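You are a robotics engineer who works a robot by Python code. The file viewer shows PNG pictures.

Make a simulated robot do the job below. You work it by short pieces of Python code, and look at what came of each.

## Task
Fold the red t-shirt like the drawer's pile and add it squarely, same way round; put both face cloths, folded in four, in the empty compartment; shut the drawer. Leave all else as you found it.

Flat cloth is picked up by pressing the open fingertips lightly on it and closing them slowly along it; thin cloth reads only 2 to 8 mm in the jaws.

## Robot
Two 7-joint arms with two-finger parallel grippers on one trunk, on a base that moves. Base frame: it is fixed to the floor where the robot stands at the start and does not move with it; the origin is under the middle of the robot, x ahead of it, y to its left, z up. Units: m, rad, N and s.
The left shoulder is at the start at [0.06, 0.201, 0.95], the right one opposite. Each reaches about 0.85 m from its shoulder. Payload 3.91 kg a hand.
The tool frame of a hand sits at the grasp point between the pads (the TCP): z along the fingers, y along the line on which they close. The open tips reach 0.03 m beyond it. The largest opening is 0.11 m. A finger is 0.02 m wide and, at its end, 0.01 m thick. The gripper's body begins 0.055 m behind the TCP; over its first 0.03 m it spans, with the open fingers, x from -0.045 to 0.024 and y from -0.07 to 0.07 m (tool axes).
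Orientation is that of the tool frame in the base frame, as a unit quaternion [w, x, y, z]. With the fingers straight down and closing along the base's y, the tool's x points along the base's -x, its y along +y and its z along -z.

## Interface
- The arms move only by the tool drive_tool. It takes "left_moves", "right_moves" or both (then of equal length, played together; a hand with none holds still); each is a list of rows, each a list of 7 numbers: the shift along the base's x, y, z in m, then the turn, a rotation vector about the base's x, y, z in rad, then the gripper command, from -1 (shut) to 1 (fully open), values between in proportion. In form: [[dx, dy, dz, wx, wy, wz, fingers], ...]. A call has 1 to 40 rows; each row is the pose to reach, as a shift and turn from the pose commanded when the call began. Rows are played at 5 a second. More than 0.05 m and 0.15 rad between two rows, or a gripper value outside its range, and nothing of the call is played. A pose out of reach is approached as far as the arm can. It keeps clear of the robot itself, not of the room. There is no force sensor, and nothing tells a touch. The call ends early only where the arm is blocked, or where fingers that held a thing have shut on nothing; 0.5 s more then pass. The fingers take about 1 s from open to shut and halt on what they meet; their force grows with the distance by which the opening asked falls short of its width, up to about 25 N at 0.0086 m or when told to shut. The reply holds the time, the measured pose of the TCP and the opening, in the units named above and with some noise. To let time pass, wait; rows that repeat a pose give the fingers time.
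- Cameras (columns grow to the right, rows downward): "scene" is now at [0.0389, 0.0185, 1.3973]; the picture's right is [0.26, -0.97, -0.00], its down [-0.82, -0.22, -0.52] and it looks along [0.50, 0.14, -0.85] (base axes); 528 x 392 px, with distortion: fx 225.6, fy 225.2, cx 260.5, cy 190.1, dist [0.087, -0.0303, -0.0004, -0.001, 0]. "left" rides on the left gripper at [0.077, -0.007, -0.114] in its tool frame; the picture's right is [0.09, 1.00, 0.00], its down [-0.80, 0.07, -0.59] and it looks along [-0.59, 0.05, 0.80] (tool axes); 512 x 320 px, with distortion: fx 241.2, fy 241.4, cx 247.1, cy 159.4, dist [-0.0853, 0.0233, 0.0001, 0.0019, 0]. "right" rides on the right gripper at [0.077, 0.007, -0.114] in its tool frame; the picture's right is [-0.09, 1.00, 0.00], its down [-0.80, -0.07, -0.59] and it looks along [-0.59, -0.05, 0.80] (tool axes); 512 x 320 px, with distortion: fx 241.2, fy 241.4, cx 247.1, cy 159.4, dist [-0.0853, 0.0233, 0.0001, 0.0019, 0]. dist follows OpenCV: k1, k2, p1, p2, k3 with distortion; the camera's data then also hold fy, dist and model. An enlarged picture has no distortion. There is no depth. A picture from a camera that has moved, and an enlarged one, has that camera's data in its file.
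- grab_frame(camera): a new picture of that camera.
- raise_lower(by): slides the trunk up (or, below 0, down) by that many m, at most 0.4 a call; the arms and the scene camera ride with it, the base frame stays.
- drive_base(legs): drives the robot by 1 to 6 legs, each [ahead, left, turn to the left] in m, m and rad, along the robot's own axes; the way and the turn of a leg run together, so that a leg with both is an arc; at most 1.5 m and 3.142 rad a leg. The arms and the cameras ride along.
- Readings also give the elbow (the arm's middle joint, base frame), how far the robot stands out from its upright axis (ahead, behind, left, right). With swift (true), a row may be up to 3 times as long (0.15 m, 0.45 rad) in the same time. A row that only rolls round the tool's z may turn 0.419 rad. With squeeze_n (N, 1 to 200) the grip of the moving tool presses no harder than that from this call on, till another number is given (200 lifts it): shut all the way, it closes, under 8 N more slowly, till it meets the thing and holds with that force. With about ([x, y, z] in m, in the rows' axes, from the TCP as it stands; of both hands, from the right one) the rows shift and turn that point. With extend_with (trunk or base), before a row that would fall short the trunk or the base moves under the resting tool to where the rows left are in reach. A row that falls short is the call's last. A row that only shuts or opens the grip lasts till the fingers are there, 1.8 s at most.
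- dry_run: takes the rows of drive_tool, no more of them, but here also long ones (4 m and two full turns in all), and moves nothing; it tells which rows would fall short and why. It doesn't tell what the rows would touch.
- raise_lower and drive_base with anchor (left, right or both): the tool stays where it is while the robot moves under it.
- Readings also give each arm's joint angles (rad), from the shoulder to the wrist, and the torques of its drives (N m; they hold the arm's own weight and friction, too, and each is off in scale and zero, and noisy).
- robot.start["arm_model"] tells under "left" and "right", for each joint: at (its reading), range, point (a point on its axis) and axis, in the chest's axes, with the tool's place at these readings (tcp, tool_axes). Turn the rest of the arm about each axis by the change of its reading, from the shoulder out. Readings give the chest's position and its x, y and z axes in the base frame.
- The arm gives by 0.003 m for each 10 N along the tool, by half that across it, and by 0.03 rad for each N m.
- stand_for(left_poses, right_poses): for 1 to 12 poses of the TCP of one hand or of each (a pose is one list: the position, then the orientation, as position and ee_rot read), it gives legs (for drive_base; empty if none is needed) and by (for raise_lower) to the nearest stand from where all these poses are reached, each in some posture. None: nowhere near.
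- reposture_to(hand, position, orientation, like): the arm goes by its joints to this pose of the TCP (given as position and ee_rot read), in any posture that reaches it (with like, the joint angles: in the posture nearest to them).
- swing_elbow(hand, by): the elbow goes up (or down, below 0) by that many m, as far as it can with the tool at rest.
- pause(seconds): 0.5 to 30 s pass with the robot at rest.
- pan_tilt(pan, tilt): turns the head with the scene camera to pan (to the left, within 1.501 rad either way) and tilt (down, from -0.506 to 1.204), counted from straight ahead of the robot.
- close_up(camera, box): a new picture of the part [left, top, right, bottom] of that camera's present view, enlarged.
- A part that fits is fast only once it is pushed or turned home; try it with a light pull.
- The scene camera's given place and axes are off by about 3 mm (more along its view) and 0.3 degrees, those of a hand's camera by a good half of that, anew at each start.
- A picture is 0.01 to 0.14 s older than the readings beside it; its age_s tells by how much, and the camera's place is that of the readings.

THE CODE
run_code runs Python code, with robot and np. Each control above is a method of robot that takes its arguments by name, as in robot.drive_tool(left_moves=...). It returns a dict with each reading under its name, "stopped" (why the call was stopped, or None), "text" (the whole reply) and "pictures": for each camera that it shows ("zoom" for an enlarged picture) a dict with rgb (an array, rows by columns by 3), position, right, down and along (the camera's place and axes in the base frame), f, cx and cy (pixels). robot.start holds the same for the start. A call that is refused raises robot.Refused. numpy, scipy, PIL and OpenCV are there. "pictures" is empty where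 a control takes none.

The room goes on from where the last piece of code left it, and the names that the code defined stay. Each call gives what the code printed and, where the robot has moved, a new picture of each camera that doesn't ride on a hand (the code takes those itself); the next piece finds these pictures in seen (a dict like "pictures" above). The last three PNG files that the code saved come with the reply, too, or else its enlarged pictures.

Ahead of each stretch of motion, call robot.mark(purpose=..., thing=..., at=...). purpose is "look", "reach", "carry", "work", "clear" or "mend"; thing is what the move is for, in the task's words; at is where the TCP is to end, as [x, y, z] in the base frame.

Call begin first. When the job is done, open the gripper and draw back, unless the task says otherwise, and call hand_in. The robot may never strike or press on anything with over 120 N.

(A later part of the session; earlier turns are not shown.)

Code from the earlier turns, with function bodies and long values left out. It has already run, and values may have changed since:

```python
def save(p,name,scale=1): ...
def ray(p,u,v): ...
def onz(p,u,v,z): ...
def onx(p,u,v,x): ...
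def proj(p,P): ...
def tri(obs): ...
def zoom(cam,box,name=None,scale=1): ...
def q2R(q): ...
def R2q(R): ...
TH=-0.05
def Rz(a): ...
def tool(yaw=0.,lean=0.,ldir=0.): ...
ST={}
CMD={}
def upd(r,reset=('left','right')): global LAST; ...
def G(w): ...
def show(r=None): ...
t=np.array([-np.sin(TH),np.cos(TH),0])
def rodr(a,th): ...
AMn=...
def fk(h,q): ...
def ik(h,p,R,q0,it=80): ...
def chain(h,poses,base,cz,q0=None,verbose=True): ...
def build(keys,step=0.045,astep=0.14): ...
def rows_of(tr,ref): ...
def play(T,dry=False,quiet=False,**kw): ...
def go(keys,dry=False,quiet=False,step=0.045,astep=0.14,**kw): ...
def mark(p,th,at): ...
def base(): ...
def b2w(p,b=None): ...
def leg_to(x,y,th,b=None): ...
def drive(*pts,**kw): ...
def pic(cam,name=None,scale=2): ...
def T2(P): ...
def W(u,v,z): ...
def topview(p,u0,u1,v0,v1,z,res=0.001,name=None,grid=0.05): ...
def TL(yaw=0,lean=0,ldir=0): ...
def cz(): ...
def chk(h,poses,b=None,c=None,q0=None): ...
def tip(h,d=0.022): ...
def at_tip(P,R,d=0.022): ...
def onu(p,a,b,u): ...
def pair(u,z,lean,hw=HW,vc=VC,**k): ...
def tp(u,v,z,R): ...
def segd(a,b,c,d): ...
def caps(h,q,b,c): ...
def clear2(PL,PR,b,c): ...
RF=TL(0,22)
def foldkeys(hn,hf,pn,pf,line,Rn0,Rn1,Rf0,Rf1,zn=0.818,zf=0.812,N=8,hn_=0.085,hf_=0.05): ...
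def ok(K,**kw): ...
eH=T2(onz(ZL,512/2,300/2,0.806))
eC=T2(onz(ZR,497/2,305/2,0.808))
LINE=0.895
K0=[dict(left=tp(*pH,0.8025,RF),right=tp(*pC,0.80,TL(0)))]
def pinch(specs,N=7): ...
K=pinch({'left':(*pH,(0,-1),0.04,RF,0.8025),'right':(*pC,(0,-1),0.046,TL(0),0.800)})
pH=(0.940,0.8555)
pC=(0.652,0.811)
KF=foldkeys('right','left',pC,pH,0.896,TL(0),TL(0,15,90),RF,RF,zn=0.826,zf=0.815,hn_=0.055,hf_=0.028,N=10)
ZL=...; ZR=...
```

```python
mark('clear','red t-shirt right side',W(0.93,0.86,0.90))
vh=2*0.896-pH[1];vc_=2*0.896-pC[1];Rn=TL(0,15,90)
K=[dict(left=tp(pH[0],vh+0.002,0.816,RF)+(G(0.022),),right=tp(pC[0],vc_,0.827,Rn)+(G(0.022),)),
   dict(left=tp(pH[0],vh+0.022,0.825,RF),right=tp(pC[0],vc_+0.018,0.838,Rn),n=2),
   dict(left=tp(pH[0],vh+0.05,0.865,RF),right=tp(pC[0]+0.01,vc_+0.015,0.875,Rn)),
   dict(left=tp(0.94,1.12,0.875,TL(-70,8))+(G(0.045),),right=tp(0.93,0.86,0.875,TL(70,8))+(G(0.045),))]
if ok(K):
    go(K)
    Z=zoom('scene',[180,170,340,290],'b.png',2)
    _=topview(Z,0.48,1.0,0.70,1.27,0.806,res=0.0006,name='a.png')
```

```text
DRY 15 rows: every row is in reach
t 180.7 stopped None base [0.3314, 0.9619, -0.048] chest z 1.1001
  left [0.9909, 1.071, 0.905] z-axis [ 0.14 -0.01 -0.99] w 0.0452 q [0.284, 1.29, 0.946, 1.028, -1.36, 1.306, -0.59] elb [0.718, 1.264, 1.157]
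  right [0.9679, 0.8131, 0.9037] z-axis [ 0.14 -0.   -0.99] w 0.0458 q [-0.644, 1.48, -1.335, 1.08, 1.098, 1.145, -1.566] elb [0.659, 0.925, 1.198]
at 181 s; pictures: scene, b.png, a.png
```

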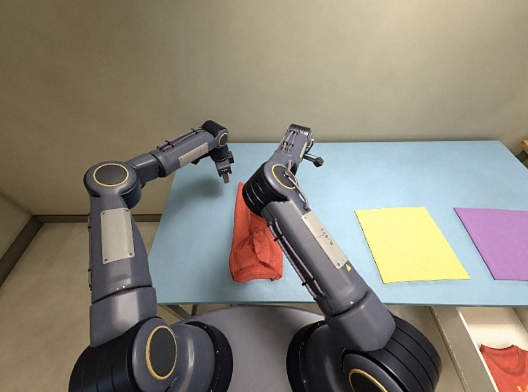

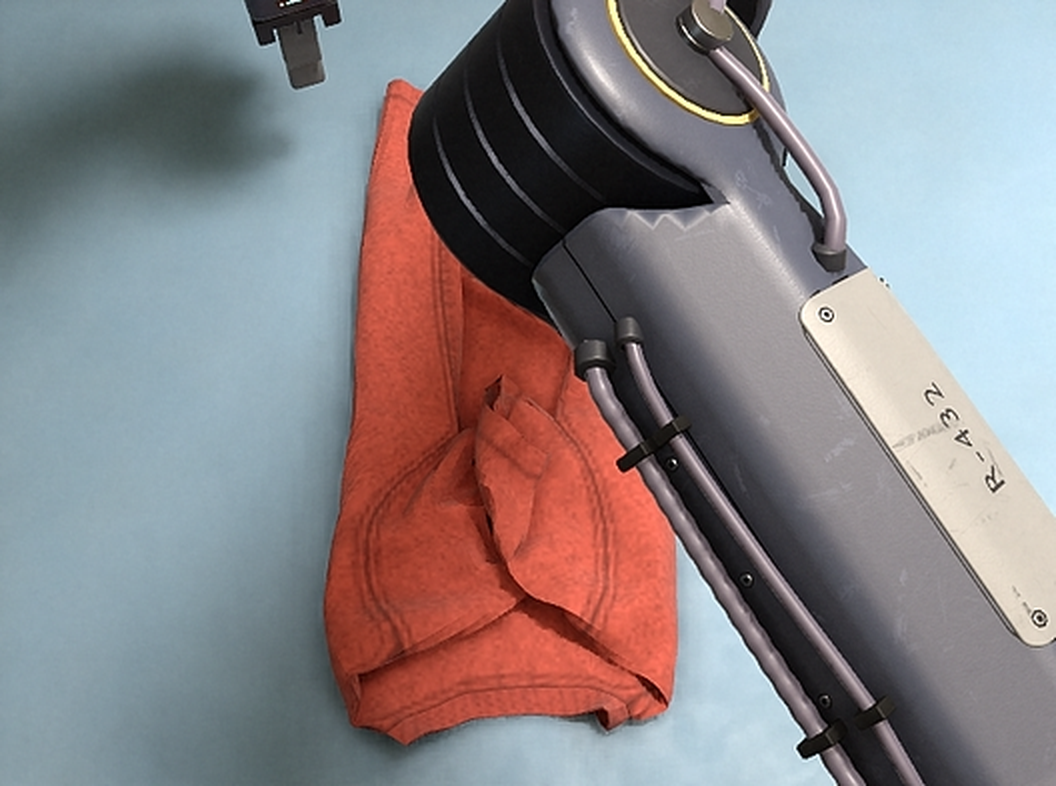

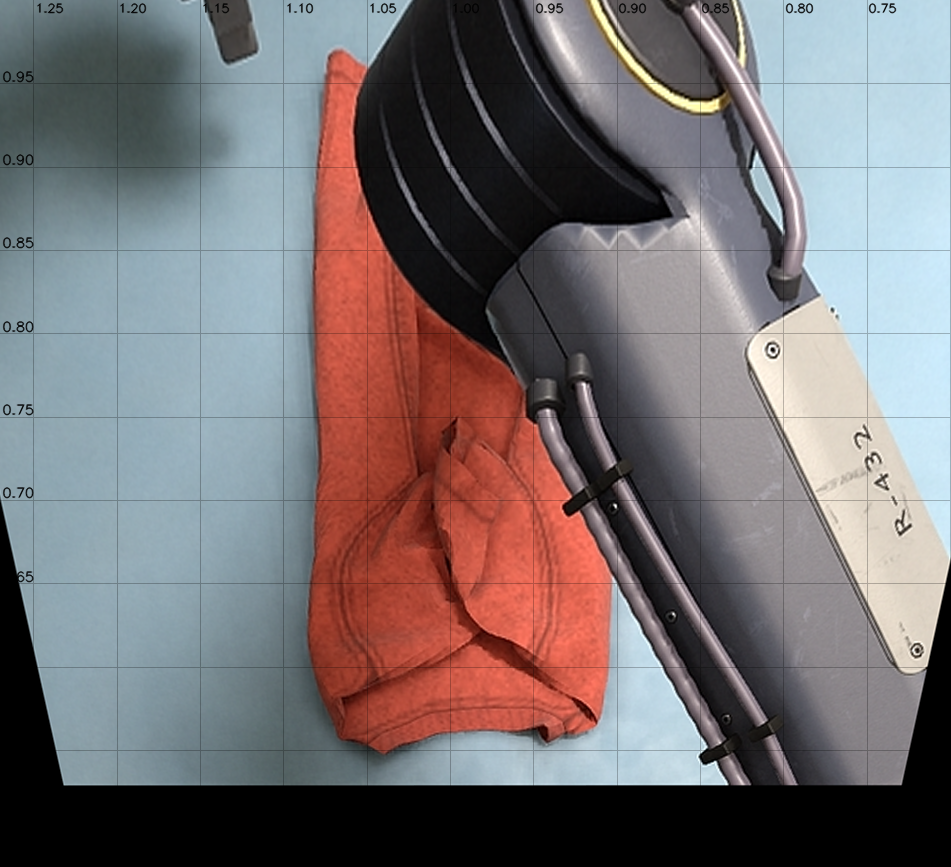

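```python
def postures(h,p,R_,b=None,c=None,N=150,seed=0):
    b=base() if b is None else b;c=cz() if c is None else c
    Rb=Rz(b[2]).as_matrix();o=np.array([b[0],b[1],c]);rs=np.random.RandomState(seed);q0=np.array(LAST[h+'_joint angles']);out=[]
    for i in range(N):
        q=np.clip(q0+rs.randn(7)*[0.6,0.3,0.9,0.2,0.9,0.3,0.7],AMn[h]['rng'][:,0]+0.1,AMn[h]['rng'][:,1]-0.1)
        q,e=ik(h,Rb.T@(np.array(p)-o),Rb.T@R_.as_matrix(),q,40)
        if e<1e-3: out.append((q,T2(Rb@fk(h,q)[2][3]+o)))
    return out
tgt=tp(0.945,0.905,0.875,TL(90,6))
P=postures('right',*tgt)
P.sort(key=lambda x:x[1][1])
for q,e in P[::8]: print(q.round(2),e.round(3))
```

```text
[-0.14  1.24  0.16  0.84 -0.59  1.11 -1.11] [0.657 0.781 1.221]
[-0.39  1.28 -0.49  0.84  0.12  1.05 -1.4 ] [0.639 0.859 1.236]
[-0.45  1.31 -0.67  0.84  0.32  1.06 -1.48] [0.635 0.881 1.231]
[-0.48  1.34 -0.75  0.84  0.42  1.08 -1.52] [0.632 0.892 1.227]
[-0.51  1.37 -0.86  0.84  0.53  1.1  -1.57] [0.629 0.904 1.221]
[-0.53  1.38 -0.92  0.84  0.6   1.11 -1.59] [0.628 0.911 1.217]
[-0.55  1.41 -1.01  0.84  0.7   1.13 -1.63] [0.626 0.921 1.21 ]
[-0.55  1.43 -1.04  0.84  0.74  1.14 -1.64] [0.625 0.925 1.207]
[-0.57  1.46 -1.13  0.84  0.84  1.17 -1.67] [0.623 0.934 1.199]
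[-0.59  1.49 -1.22  0.84  0.94  1.21 -1.7 ] [0.621 0.942 1.189]
[-0.59  1.52 -1.28  0.84  1.    1.23 -1.72] [0.62  0.948 1.182]
[-0.6   1.56 -1.38  0.84  1.11  1.27 -1.74] [0.619 0.955 1.17 ]
[-0.61  1.58 -1.43  0.84  1.16  1.29 -1.75] [0.618 0.958 1.164]
[-0.61  1.61 -1.51  0.84  1.24  1.32 -1.76] [0.617 0.963 1.154]
[-0.61  1.63 -1.56  0.84  1.28  1.34 -1.77] [0.617 0.965 1.148]
[-0.61  1.68 -1.66  0.84  1.39  1.39 -1.78] [0.616 0.969 1.133]
[-0.57  1.83 -2.03  0.84  1.75  1.56 -1.78] [0.617 0.97  1.081]
[-0.58  1.8  -1.96  0.84  1.68  1.53 -1.79] [0.616 0.972 1.091]
[-0.59  1.79 -1.93  0.84  1.65  1.51 -1.79] [0.616 0.972 1.096]
at 181 s; pictures: none, as the robot has not moved
```

```python
def ikw(h,p,R_,q0):
    b=base();Rb=Rz(b[2]).as_matrix();o=np.array([b[0],b[1],cz()])
    return ik(h,Rb.T@(np.array(p)-o),Rb.T@R_.as_matrix(),q0)
def jpath(h,q1):
    b=base();Rb=Rz(b[2]).as_matrix();o=np.array([b[0],b[1],cz()]);q0=np.array(LAST[h+'_joint angles'])
    for s in np.linspace(0,1,7):
        P,R_,pts,_=fk(h,q0+s*(q1-q0));print(T2(Rb@(P+0.03*R_[:,2])+o).round(3),T2(Rb@pts[3]+o).round(2))
q1,e=ikw('right',*tgt,[-0.03,1.27,0.5,0.84,-0.92,1.2,-0.98]);print(q1,e);jpath('right',q1)
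```

```text
[-0.0202  1.2773  0.4992  0.8405 -0.922   1.2012 -1.0038] 8.101039644950982e-05
[0.927 0.859 0.878] [0.61 0.96 1.2 ]
[0.878 0.86  0.818] [0.63 0.92 1.2 ]
[0.845 0.872 0.788] [0.64 0.89 1.2 ]
[0.836 0.888 0.78 ] [0.65 0.86 1.2 ]
[0.853 0.903 0.792] [0.66 0.82 1.2 ]
[0.891 0.912 0.823] [0.67 0.78 1.2 ]
[0.945 0.905 0.875] [0.66 0.75 1.2 ]
at 181 s; pictures: none, as the robot has not moved
```

```python
mark('reach','red t-shirt hem',W(0.955,0.918,0.83))
r=robot.swing_elbow(hand='right',by=0.09);upd(r,reset=());print(r['text'][:0],T2(r['right_elbow']))
K=[dict(left=tp(0.952,1.06,0.855,TL(-90,2)),right=tp(0.952,0.912,0.855,TL(90,2)))]
if ok(K):
    go(K)
    ZR=zoom('right',[110,10,390,185],'b.png',2)
    ZL=zoom('left',[110,10,390,185],'c.png',2)
    Z=zoom('scene',[180,170,340,290])
    _=topview(Z,0.48,1.0,0.70,1.27,0.806,res=0.0006,name='a.png')
```

```text
[0.6246 0.8643 1.265 ]
DRY 3 rows: every row is in reach
t 183.4 stopped None base [0.3313, 0.9619, -0.048] chest z 1.0998
  left [1.0027, 1.0106, 0.8846] z-axis [ 0.03 -0.   -1.  ] w 0.0452 q [0.084, 1.45, 0.932, 0.698, -1.311, 1.421, -1.025] elb [0.737, 1.185, 1.129]
  right [0.9968, 0.8645, 0.884] z-axis [ 0.03 -0.   -1.  ] w 0.0458 q [-0.374, 1.393, -0.578, 0.66, 0.239, 1.187, -1.428] elb [0.695, 0.838, 1.198]
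at 183 s; pictures: scene, b.png, c.png, a.png
```

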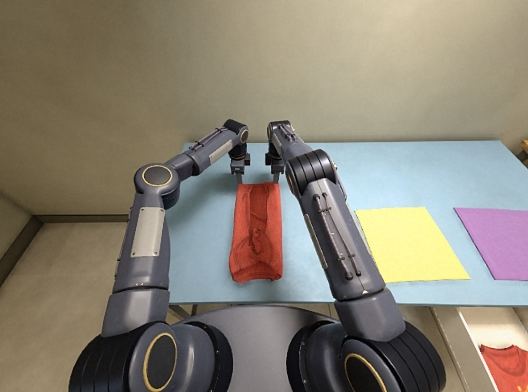

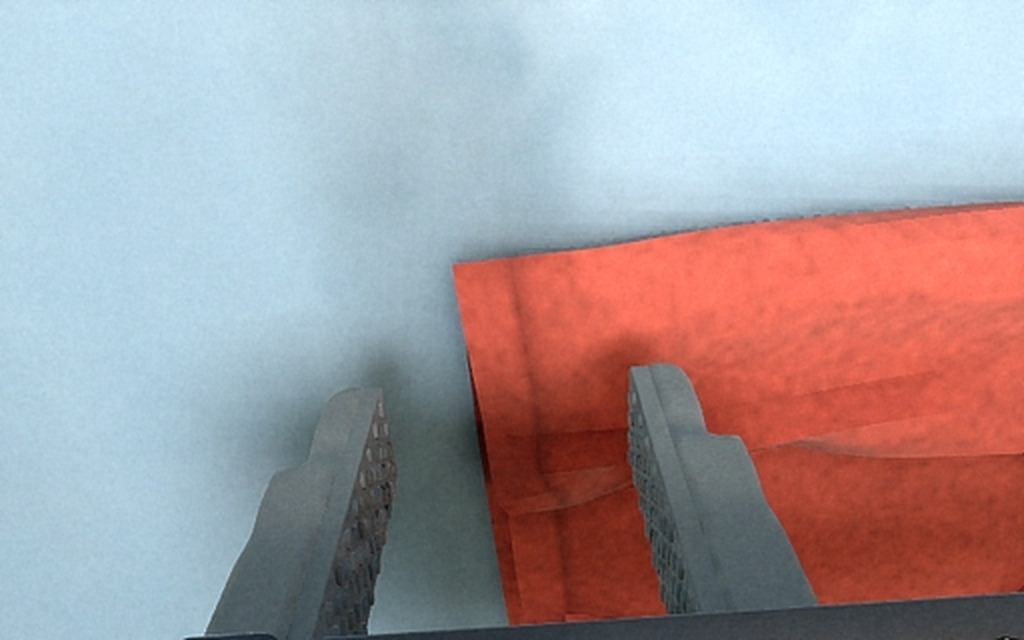

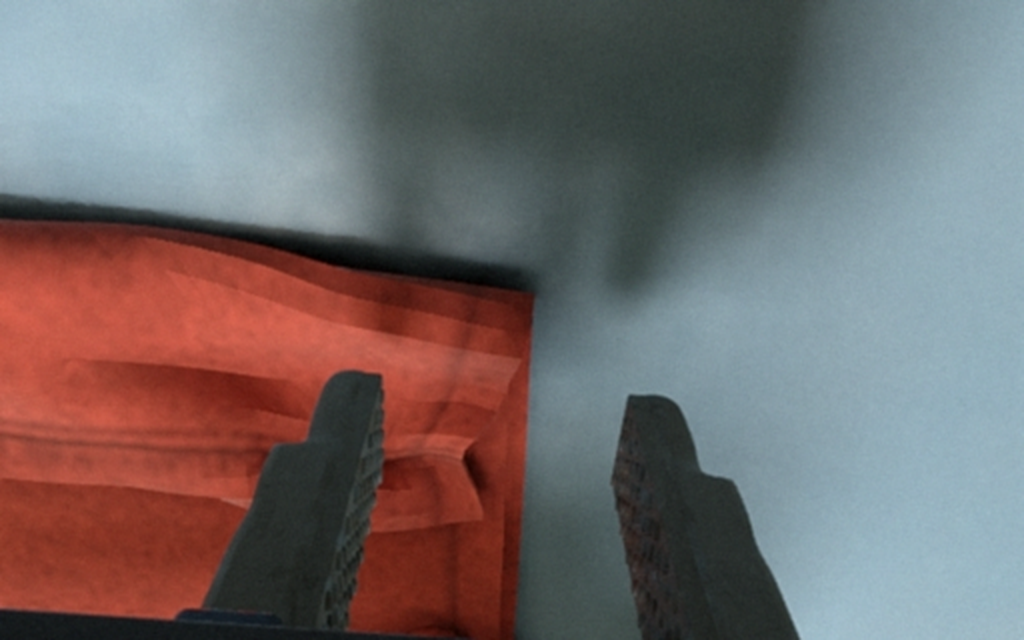

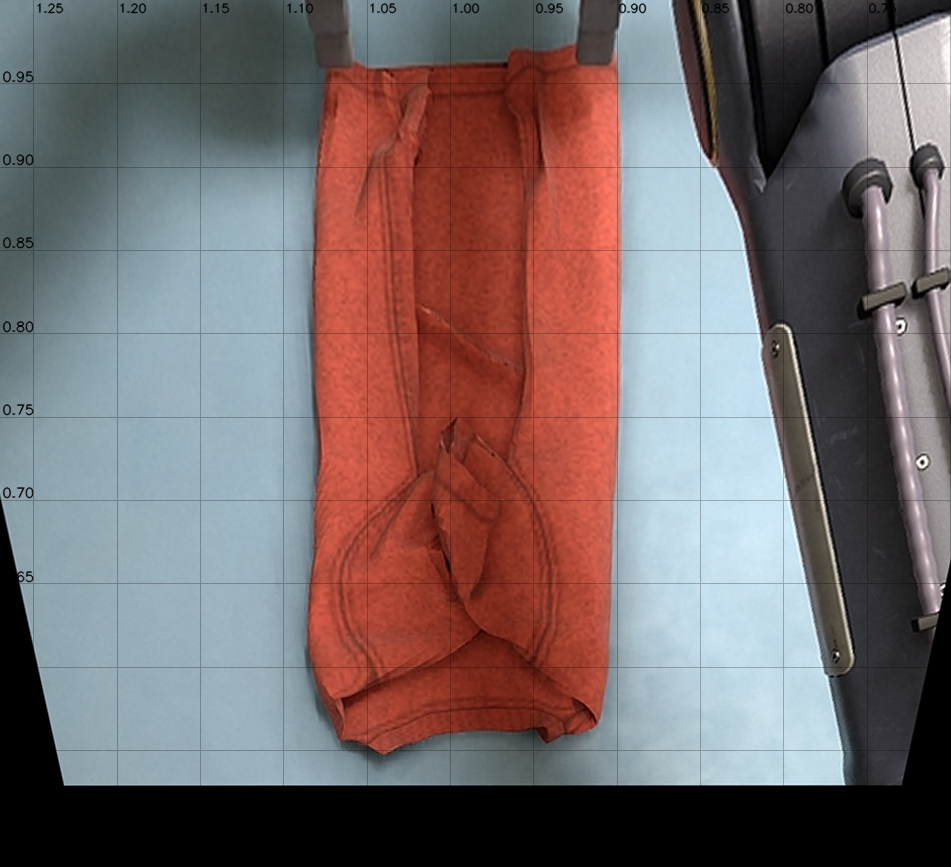

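```python
print([T2(onz(ZR,a/2,b/2,0.808)).round(3) for a,b in [(455,265),(475,380),(510,513),(900,210)]],[T2(onz(ZL,a/2,b/2,0.808)).round(3) for a,b in [(533,292),(528,400),(480,520),(100,222)]])
pL=(0.937,1.051);pR=(0.940,0.921)
K=pinch({'left':(*pL,(1,0),0.042,TL(-90,0),0.8005),'right':(*pR,(1,0),0.042,TL(90,0),0.8005)})
if ok(K):
    go(K)
    print(T2(ST['left'][0]-CMD['left'][0]),T2(ST['right'][0]-CMD['right'][0]))
    ZR=zoom('right',[110,10,390,185],'b.png',2)
    ZL=zoom('left',[110,10,390,185],'c.png',2)
    Z=zoom('scene',[180,170,340,290])
    _=topview(Z,0.48,1.0,0.70,1.27,0.806,res=0.0006,name='a.png')
```

```text
[array([0.964, 0.896, 0.808]), array([0.962, 0.924, 0.808]), array([0.957, 0.965, 0.808]), array([0.866, 0.892, 0.808])] [array([0.961, 1.07 , 0.808]), array([0.962, 1.042, 0.808]), array([0.953, 1.004, 0.808]), array([0.865, 1.078, 0.808])]
DRY 11 rows: every row is in reach
t 186.6 stopped None base [0.3314, 0.9619, -0.048] chest z 1.1017
  left [0.9913, 1.0015, 0.8346] z-axis [ 0.   -0.01 -1.  ] w 0.0073 q [0.099, 1.543, 0.937, 0.689, -1.353, 1.377, -1.009] elb [0.738, 1.1799, 1.099]
  right [0.9888, 0.8738, 0.8336] z-axis [ 0.    0.01 -1.  ] w 0.0034 q [-0.344, 1.489, -0.55, 0.627, 0.236, 1.147, -1.408] elb [0.702, 0.841, 1.167]
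[ 0.0015 -0.0012  0.0041] [0.0024 0.0011 0.0031]
at 187 s; pictures: scene, b.png, c.png, a.png
```

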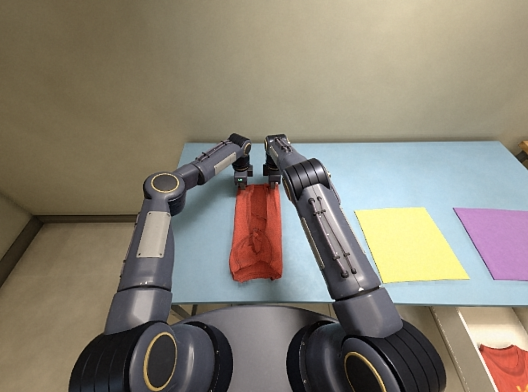

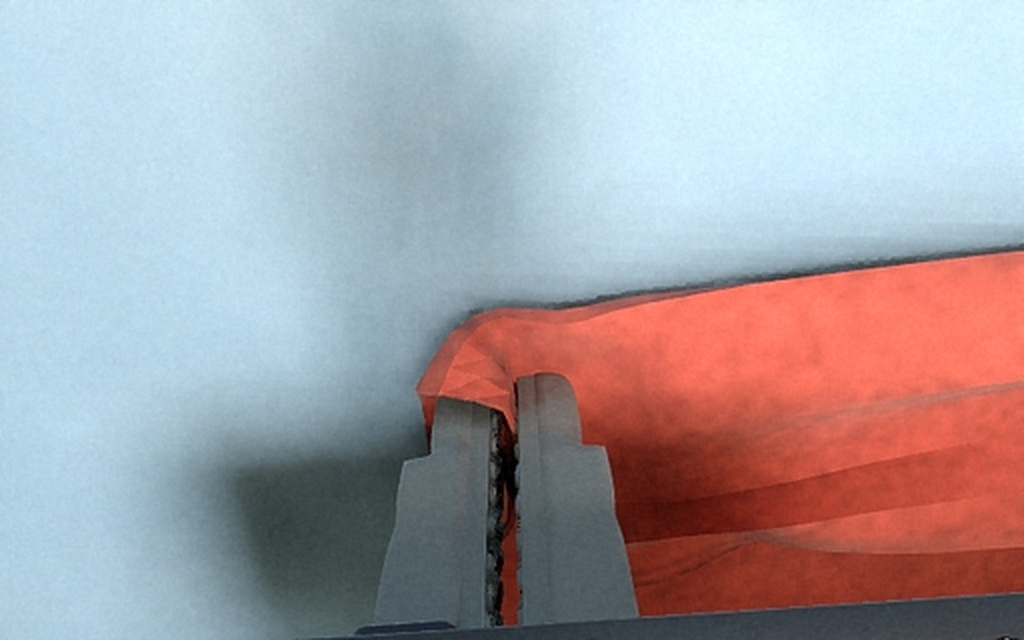

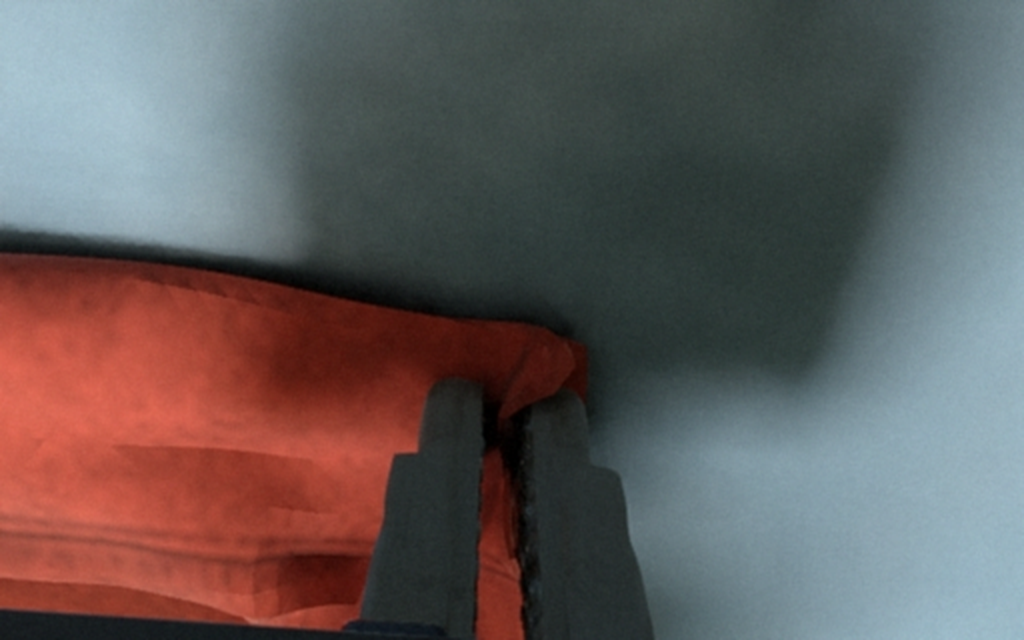

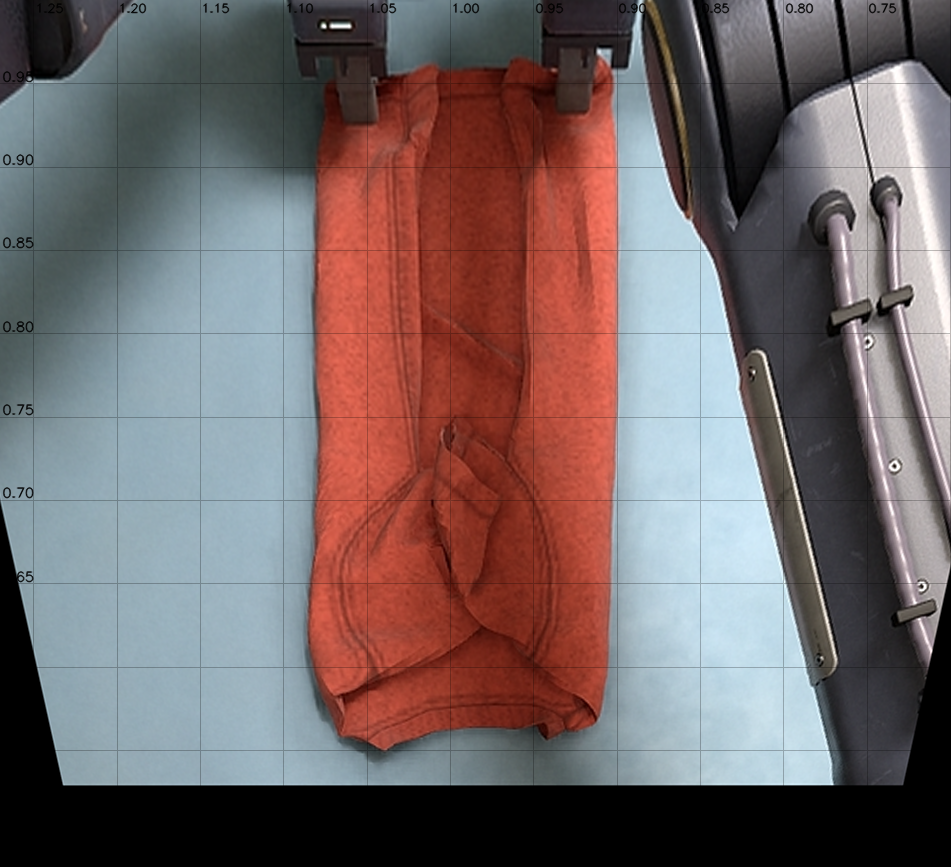

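```python
def pr(u,z,lean,vl=1.052,vr=0.922,du=0.003,g=None,**k):
    a=tp(u,vl,z,TL(-90,lean));b=tp(u+du,vr,z,TL(90,lean))
    if g is not None: a+=(g,);b+=(g,)
    return dict(left=a,right=b,**k)
K=[pr(0.935,0.83,3,step=0.03),pr(0.912,0.875,10,step=0.03),pr(0.87,0.91,20,step=0.03)]
mark('work','red t-shirt hem',W(0.59,0.922,0.85))
if ok(K):
    go(K,quiet=True)
    Z=zoom('scene',[180,170,340,290],'c.png',2)
    B=W(0.06,0.985,0)
    drive((B[0],B[1],TH))
    print(T2(tip('left',0.03)),T2(tip('right',0.03)))
    Z=zoom('scene',[200,150,320,240],'b.png',2)
    _=topview(Z,0.46,0.86,0.80,1.17,0.806,res=0.0005,name='a.png')
```

```text
DRY 5 rows: every row is in reach
t 190.2 stopped None base [0.1119, 0.9824, -0.047] chest z 1.0998
  left [0.6918, 1.027, 0.9362] z-axis [ 0.34 -0.02 -0.94] w 0.0025 q [0.291, 1.129, 0.956, 1.548, -1.562, 1.168, -0.431] elb [0.478, 1.299, 1.206]
  right [0.6896, 0.8983, 0.9355] z-axis [ 0.34 -0.01 -0.94] w 0.0032 q [-0.731, 1.014, -0.663, 1.515, 0.23, 0.515, -1.419] elb [0.379, 0.8869, 1.333]
[0.6497 1.0603 0.908 ] [0.654  0.9319 0.9073]
at 191 s; pictures: scene, c.png, b.png, a.png
```

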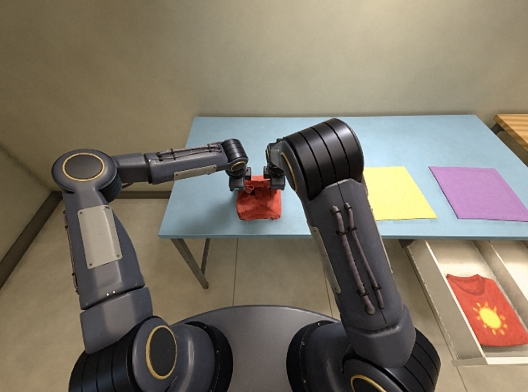

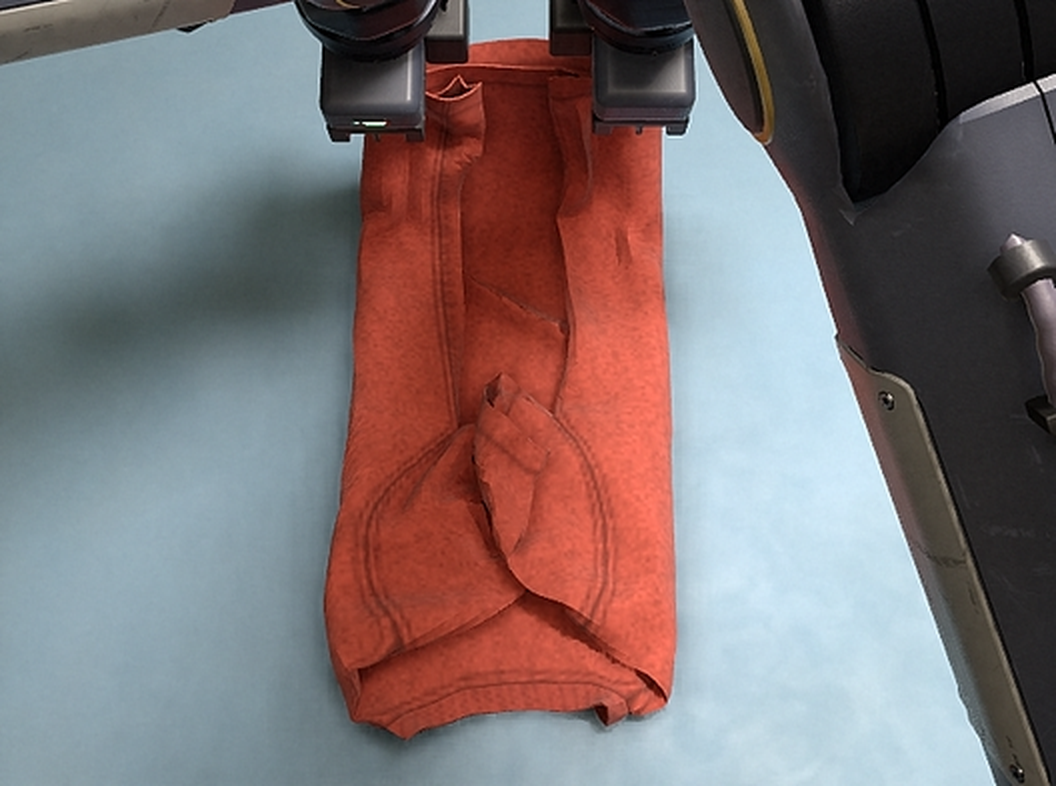

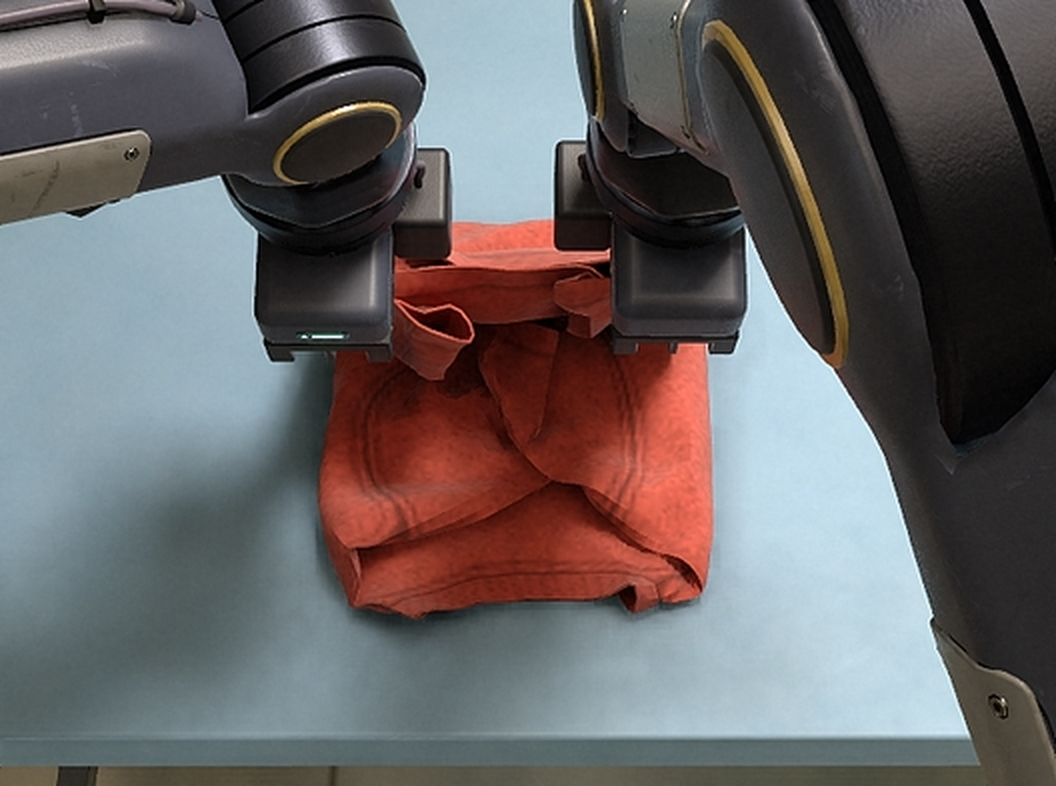

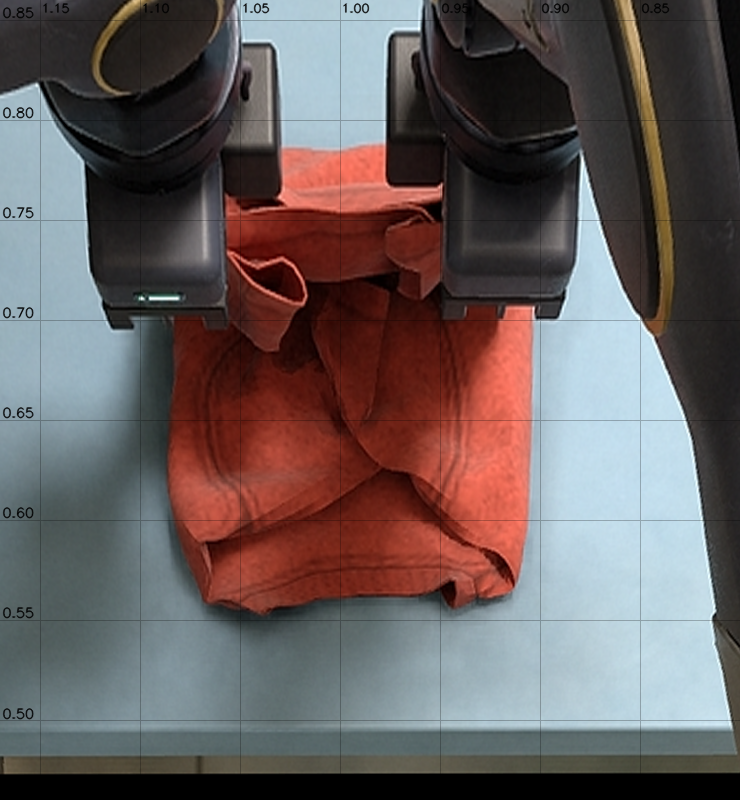

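```python
K=[pr(0.612,0.872,30,1.056,0.926,step=0.03),pr(0.591,0.838,38,1.054,0.924,step=0.025),pr(0.589,0.824,40,1.054,0.924)]
if ok(K):
    go(K)
    Z=zoom('scene',[200,150,320,240])
    _=topview(Z,0.46,0.86,0.80,1.17,0.812,res=0.0005,name='a.png')
    ZR=pic('right','b.png');ZL=pic('left','c.png')
```

```text
DRY 5 rows: every row is in reach
t 193.1 stopped None base [0.1116, 0.9825, -0.047] chest z 1.0995
  left [0.6207, 1.0249, 0.8477] z-axis [ 0.64 -0.04 -0.77] w 0.0025 q [0.326, 1.246, 0.73, 1.99, -2.372, 1.138, 0.333] elb [0.489, 1.3, 1.166]
  right [0.616, 0.8942, 0.8483] z-axis [ 0.64 -0.03 -0.76] w 0.0032 q [-0.808, 1.173, -0.599, 1.983, 0.291, -0.386, -1.321] elb [0.383, 0.935, 1.3]
at 196 s; pictures: scene, a.png, b.png, c.png
```

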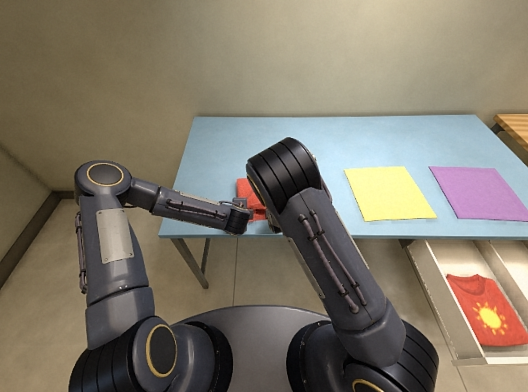

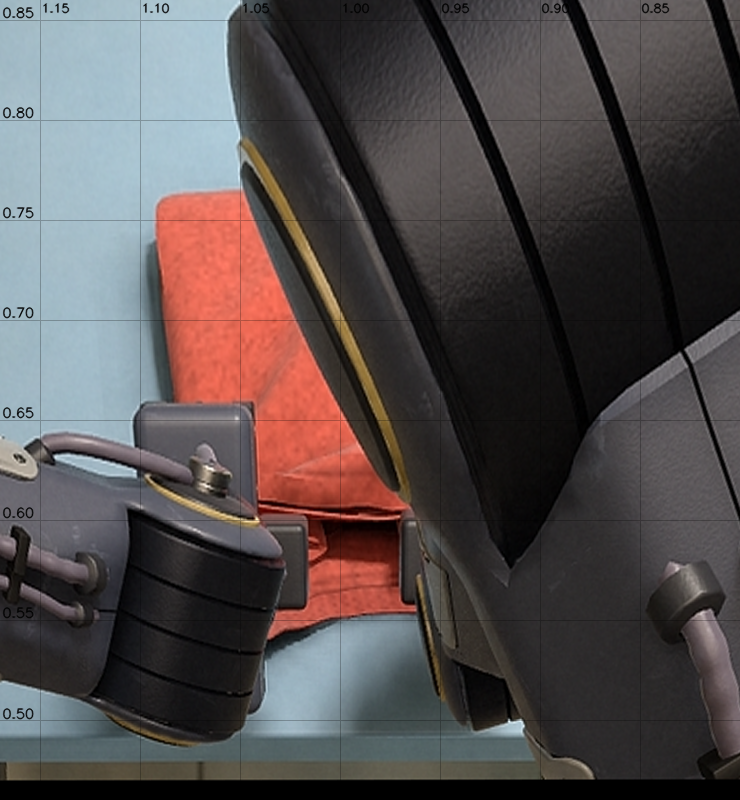

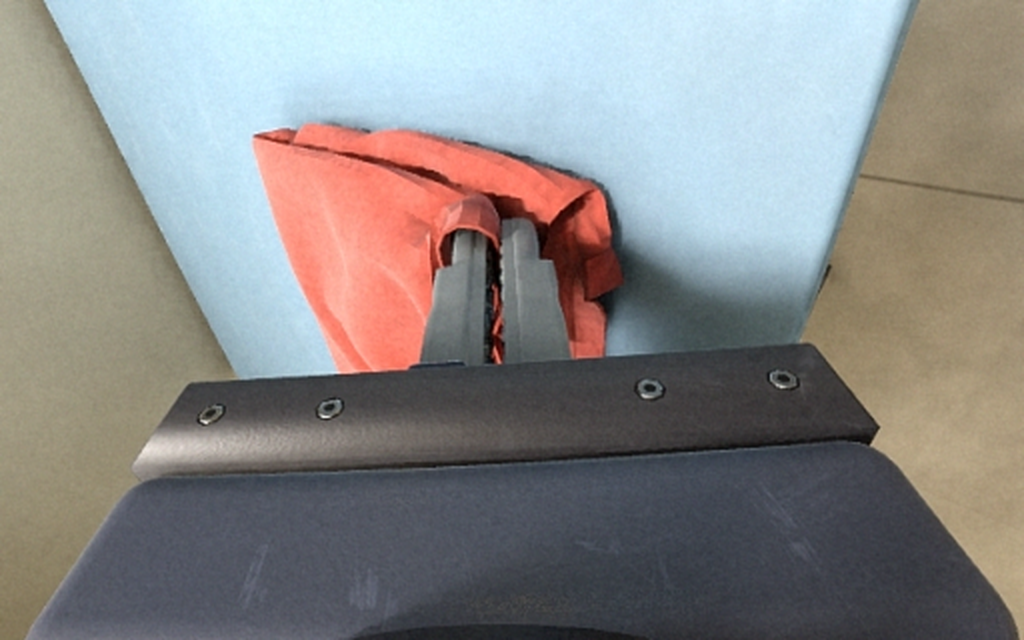

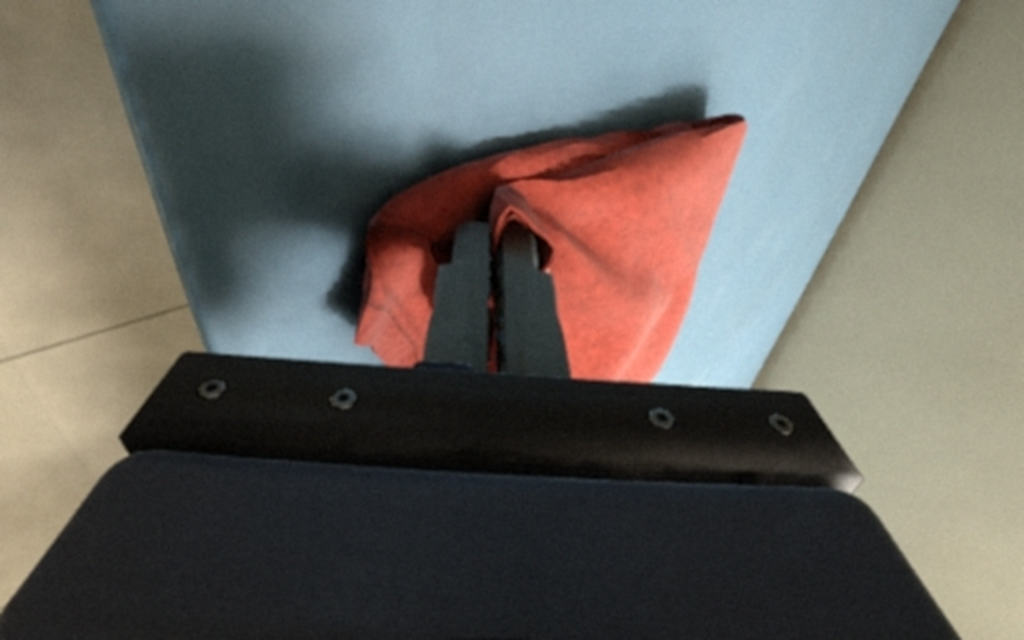

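```python
mark('carry','red t-shirt',W(0.485,0.924,0.83))
K=[pr(0.589,0.806,40,1.054,0.924,n=3)]
go(K,quiet=True);print(T2(ST['left'][0]-CMD['left'][0]),T2(ST['right'][0]-CMD['right'][0]))
K=[pr(0.503,0.806,40,1.054,0.924,step=0.015)]
if ok(K):
    go(K)
    ZR=pic('right','b.png');ZL=pic('left','c.png')
```

```text
[-0.0013  0.0002  0.0054] [-0.0019  0.0001  0.0046]
DRY 6 rows: every row is in reach
t 198.9 stopped None base [0.1116, 0.9825, -0.047] chest z 1.0996
  left [0.5349, 1.0287, 0.8333] z-axis [ 0.65 -0.04 -0.76] w 0.0025 q [0.321, 1.325, 0.686, 2.231, -2.513, 1.368, 0.553] elb [0.496, 1.291, 1.141]
  right [0.5305, 0.8988, 0.8329] z-axis [ 0.65 -0.03 -0.76] w 0.0032 q [-0.895, 1.218, -0.515, 2.22, 0.386, -0.628, -1.269] elb [0.367, 0.962, 1.2939]
at 200 s; pictures: scene, b.png, c.png
```

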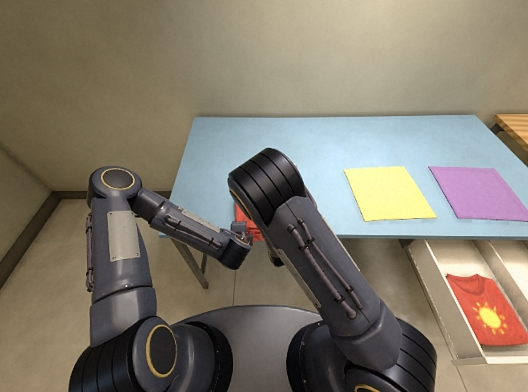

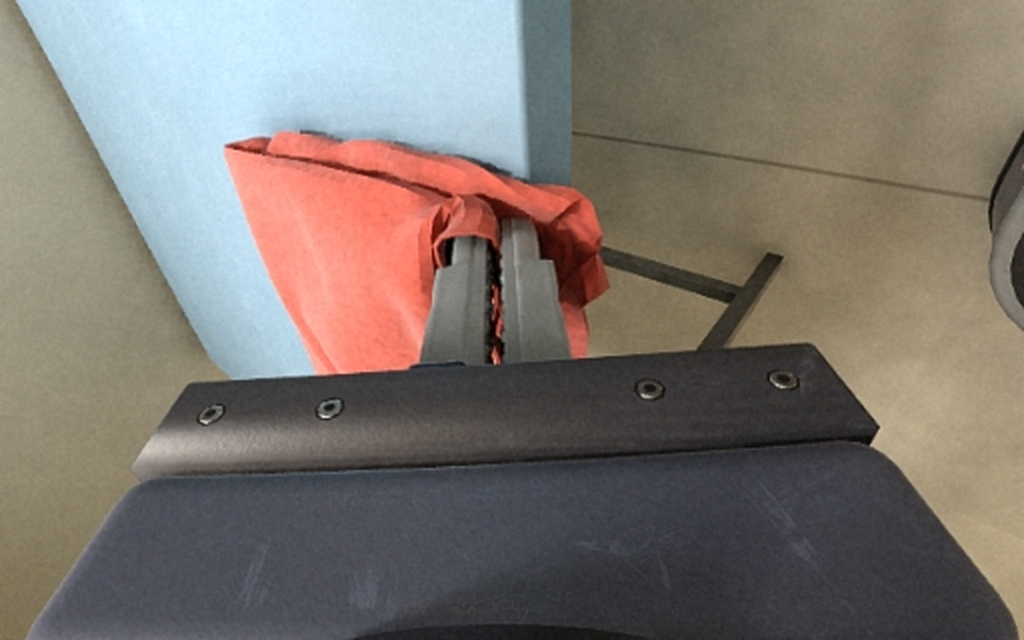

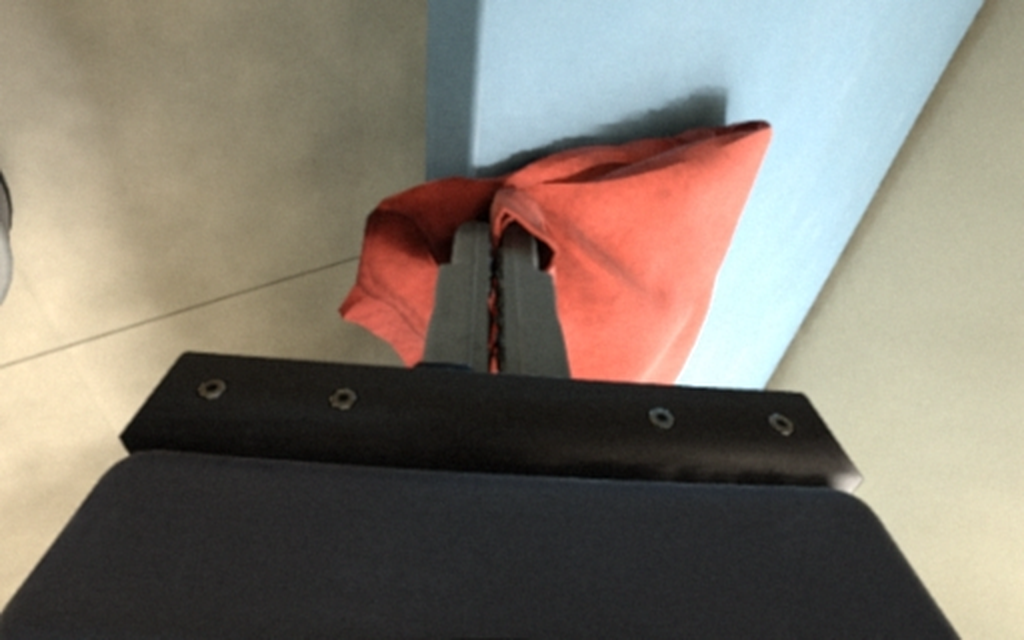

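```python
mark('reach','red t-shirt neck end',W(0.485,0.924,0.82))
K=[pr(0.502,0.814,40,1.054,0.924,g=G(0.016)),pr(0.468,0.842,42,1.054,0.924,g=G(0.016),step=0.02),pr(0.44,0.835,50,1.052,0.926,du=0,g=G(0.075),n=2)]
if ok(K):
    go(K)
    ZR=pic('right','b.png');ZL=pic('left','c.png')
    Z=zoom('scene',[200,170,320,260],'a.png',2)
```

```text
DRY 6 rows: every row is in reach
t 201.4 stopped None base [0.1117, 0.9825, -0.047] chest z 1.0994
  left [0.4681, 1.0305, 0.8554] z-axis [ 0.76 -0.04 -0.64] w 0.0746 q [0.141, 1.421, 0.571, 2.445, -2.635, 1.751, 0.869] elb [0.513, 1.227, 1.131]
  right [0.4608, 0.9041, 0.8558] z-axis [ 0.77 -0.04 -0.64] w 0.0754 q [-1.119, 1.319, -0.415, 2.442, 0.621, -0.955, -1.133] elb [0.315, 1.019, 1.28]
at 202 s; pictures: scene, b.png, c.png, a.png
```

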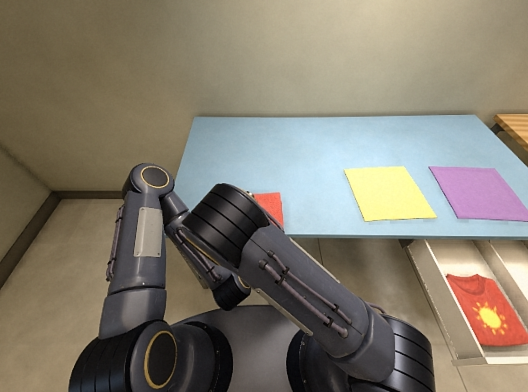

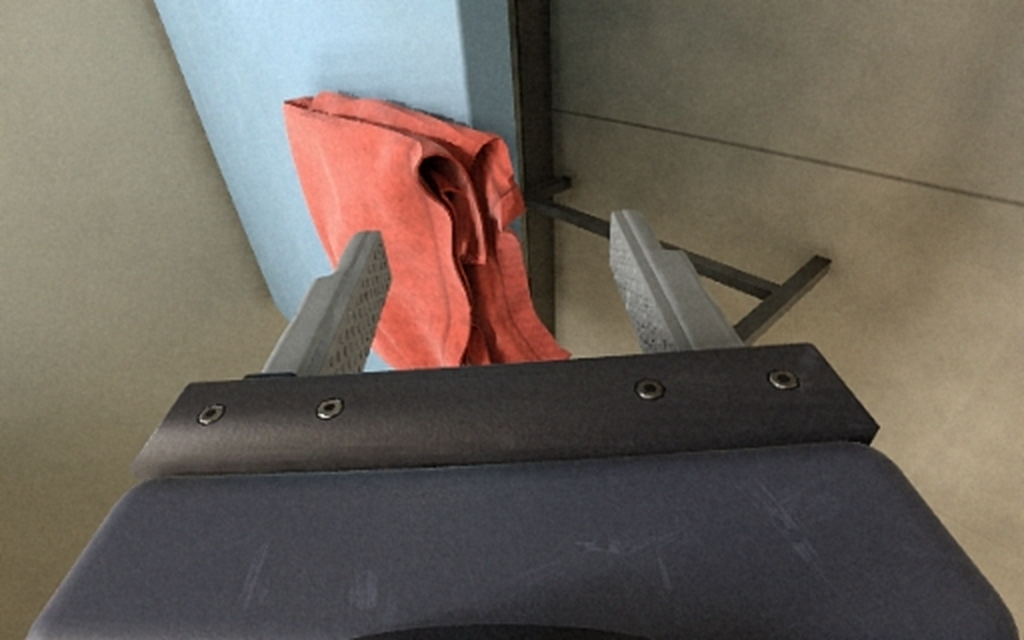

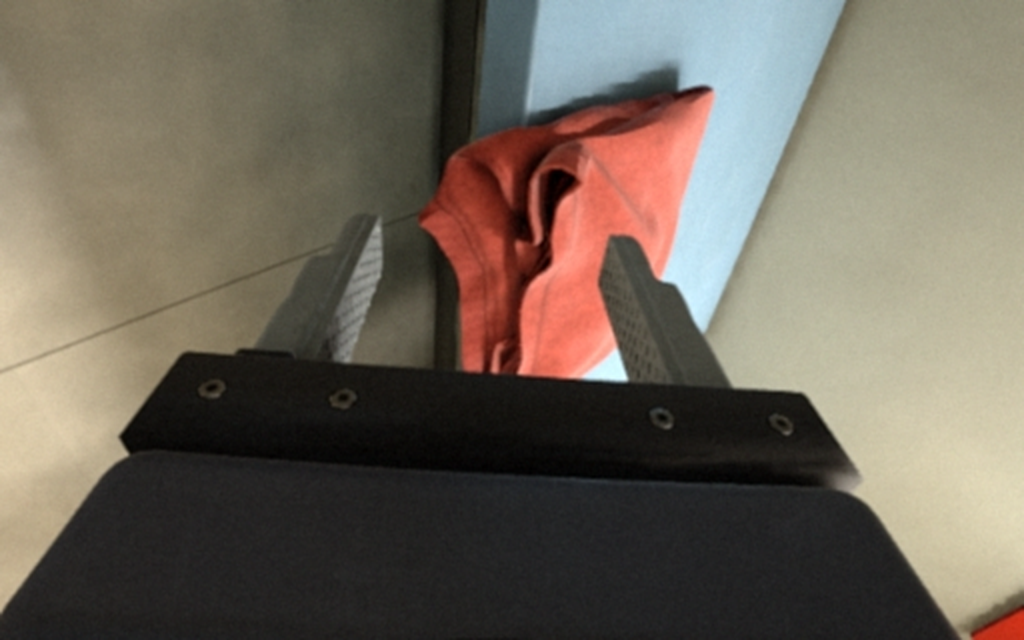

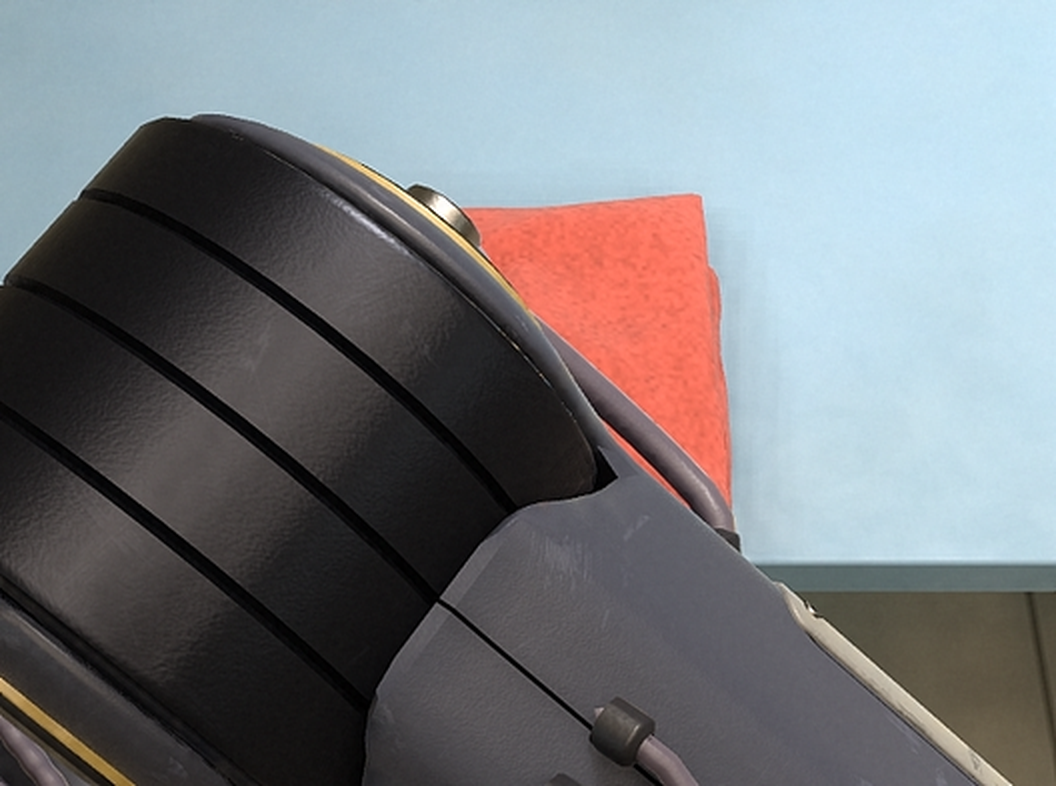

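```python
ZR2=zoom('right',[130,30,370,180],'b.png',2);ZL2=zoom('left',[160,30,400,180],'c.png',2)
f=lambda a,b:(T2(tri([(ZL,a[0]/2,a[1]/2),(ZR,b[0]/2,b[1]/2)])[0]).round(4),tri([(ZL,a[0]/2,a[1]/2),(ZR,b[0]/2,b[1]/2)])[1])
print('left neck pt',f((420,215),(570,357)))
print('fold R',T2(tri([(Z,700/2,196/2),(ZR,285/2,102/2)])[0]))
def onv(p,a,b,v):
    o,d=ray(p,a,b); return T2(o+d*(v-o@t)/(d@t))
for nm,p,a,v in [('R shoulder corner',ZR,(505,142),0.905),('R neck',ZR,(524,208),0.94),('R hem top',ZR,(420,160),0.912),('R hem flap',ZR,(470,185),0.925),('L sh corner',ZL,(452,158),1.062),('L hem',ZL,(545,165),1.065),('L hem top',ZL,(580,180),1.055),('L fold',ZL,(712,90),1.085),('tableedge',ZL,(530,60),1.13)]:
    print(nm,onv(p,a[0]/2,a[1]/2,v))
print('hem mid',f((523,300),(470,320)),f((520,350),(455,225)))
```

```text
left neck pt (array([0.466 , 1.0334, 0.7702]), [0.0011, 0.0011])
fold R [0.6805 0.9074 0.8189]
R shoulder corner [0.4723 0.905  0.8003]
R neck [0.4788 0.94   0.7864]
R hem top [0.5028 0.912  0.8227]
R hem flap [0.4899 0.925  0.8074]
L sh corner [0.4741 1.062  0.7828]
L hem [0.4935 1.065  0.8176]
L hem top [0.5165 1.055  0.8228]
L fold [0.6486 1.085  0.8295]
tableedge [0.3231 1.13   0.9252]
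hem mid (array([0.4933, 0.9963, 0.816 ]), [0.0008, 0.0008]) (array([0.5086, 0.9501, 0.8083]), [0.0018, 0.0018])
at 202 s; pictures: b.png, c.png
```

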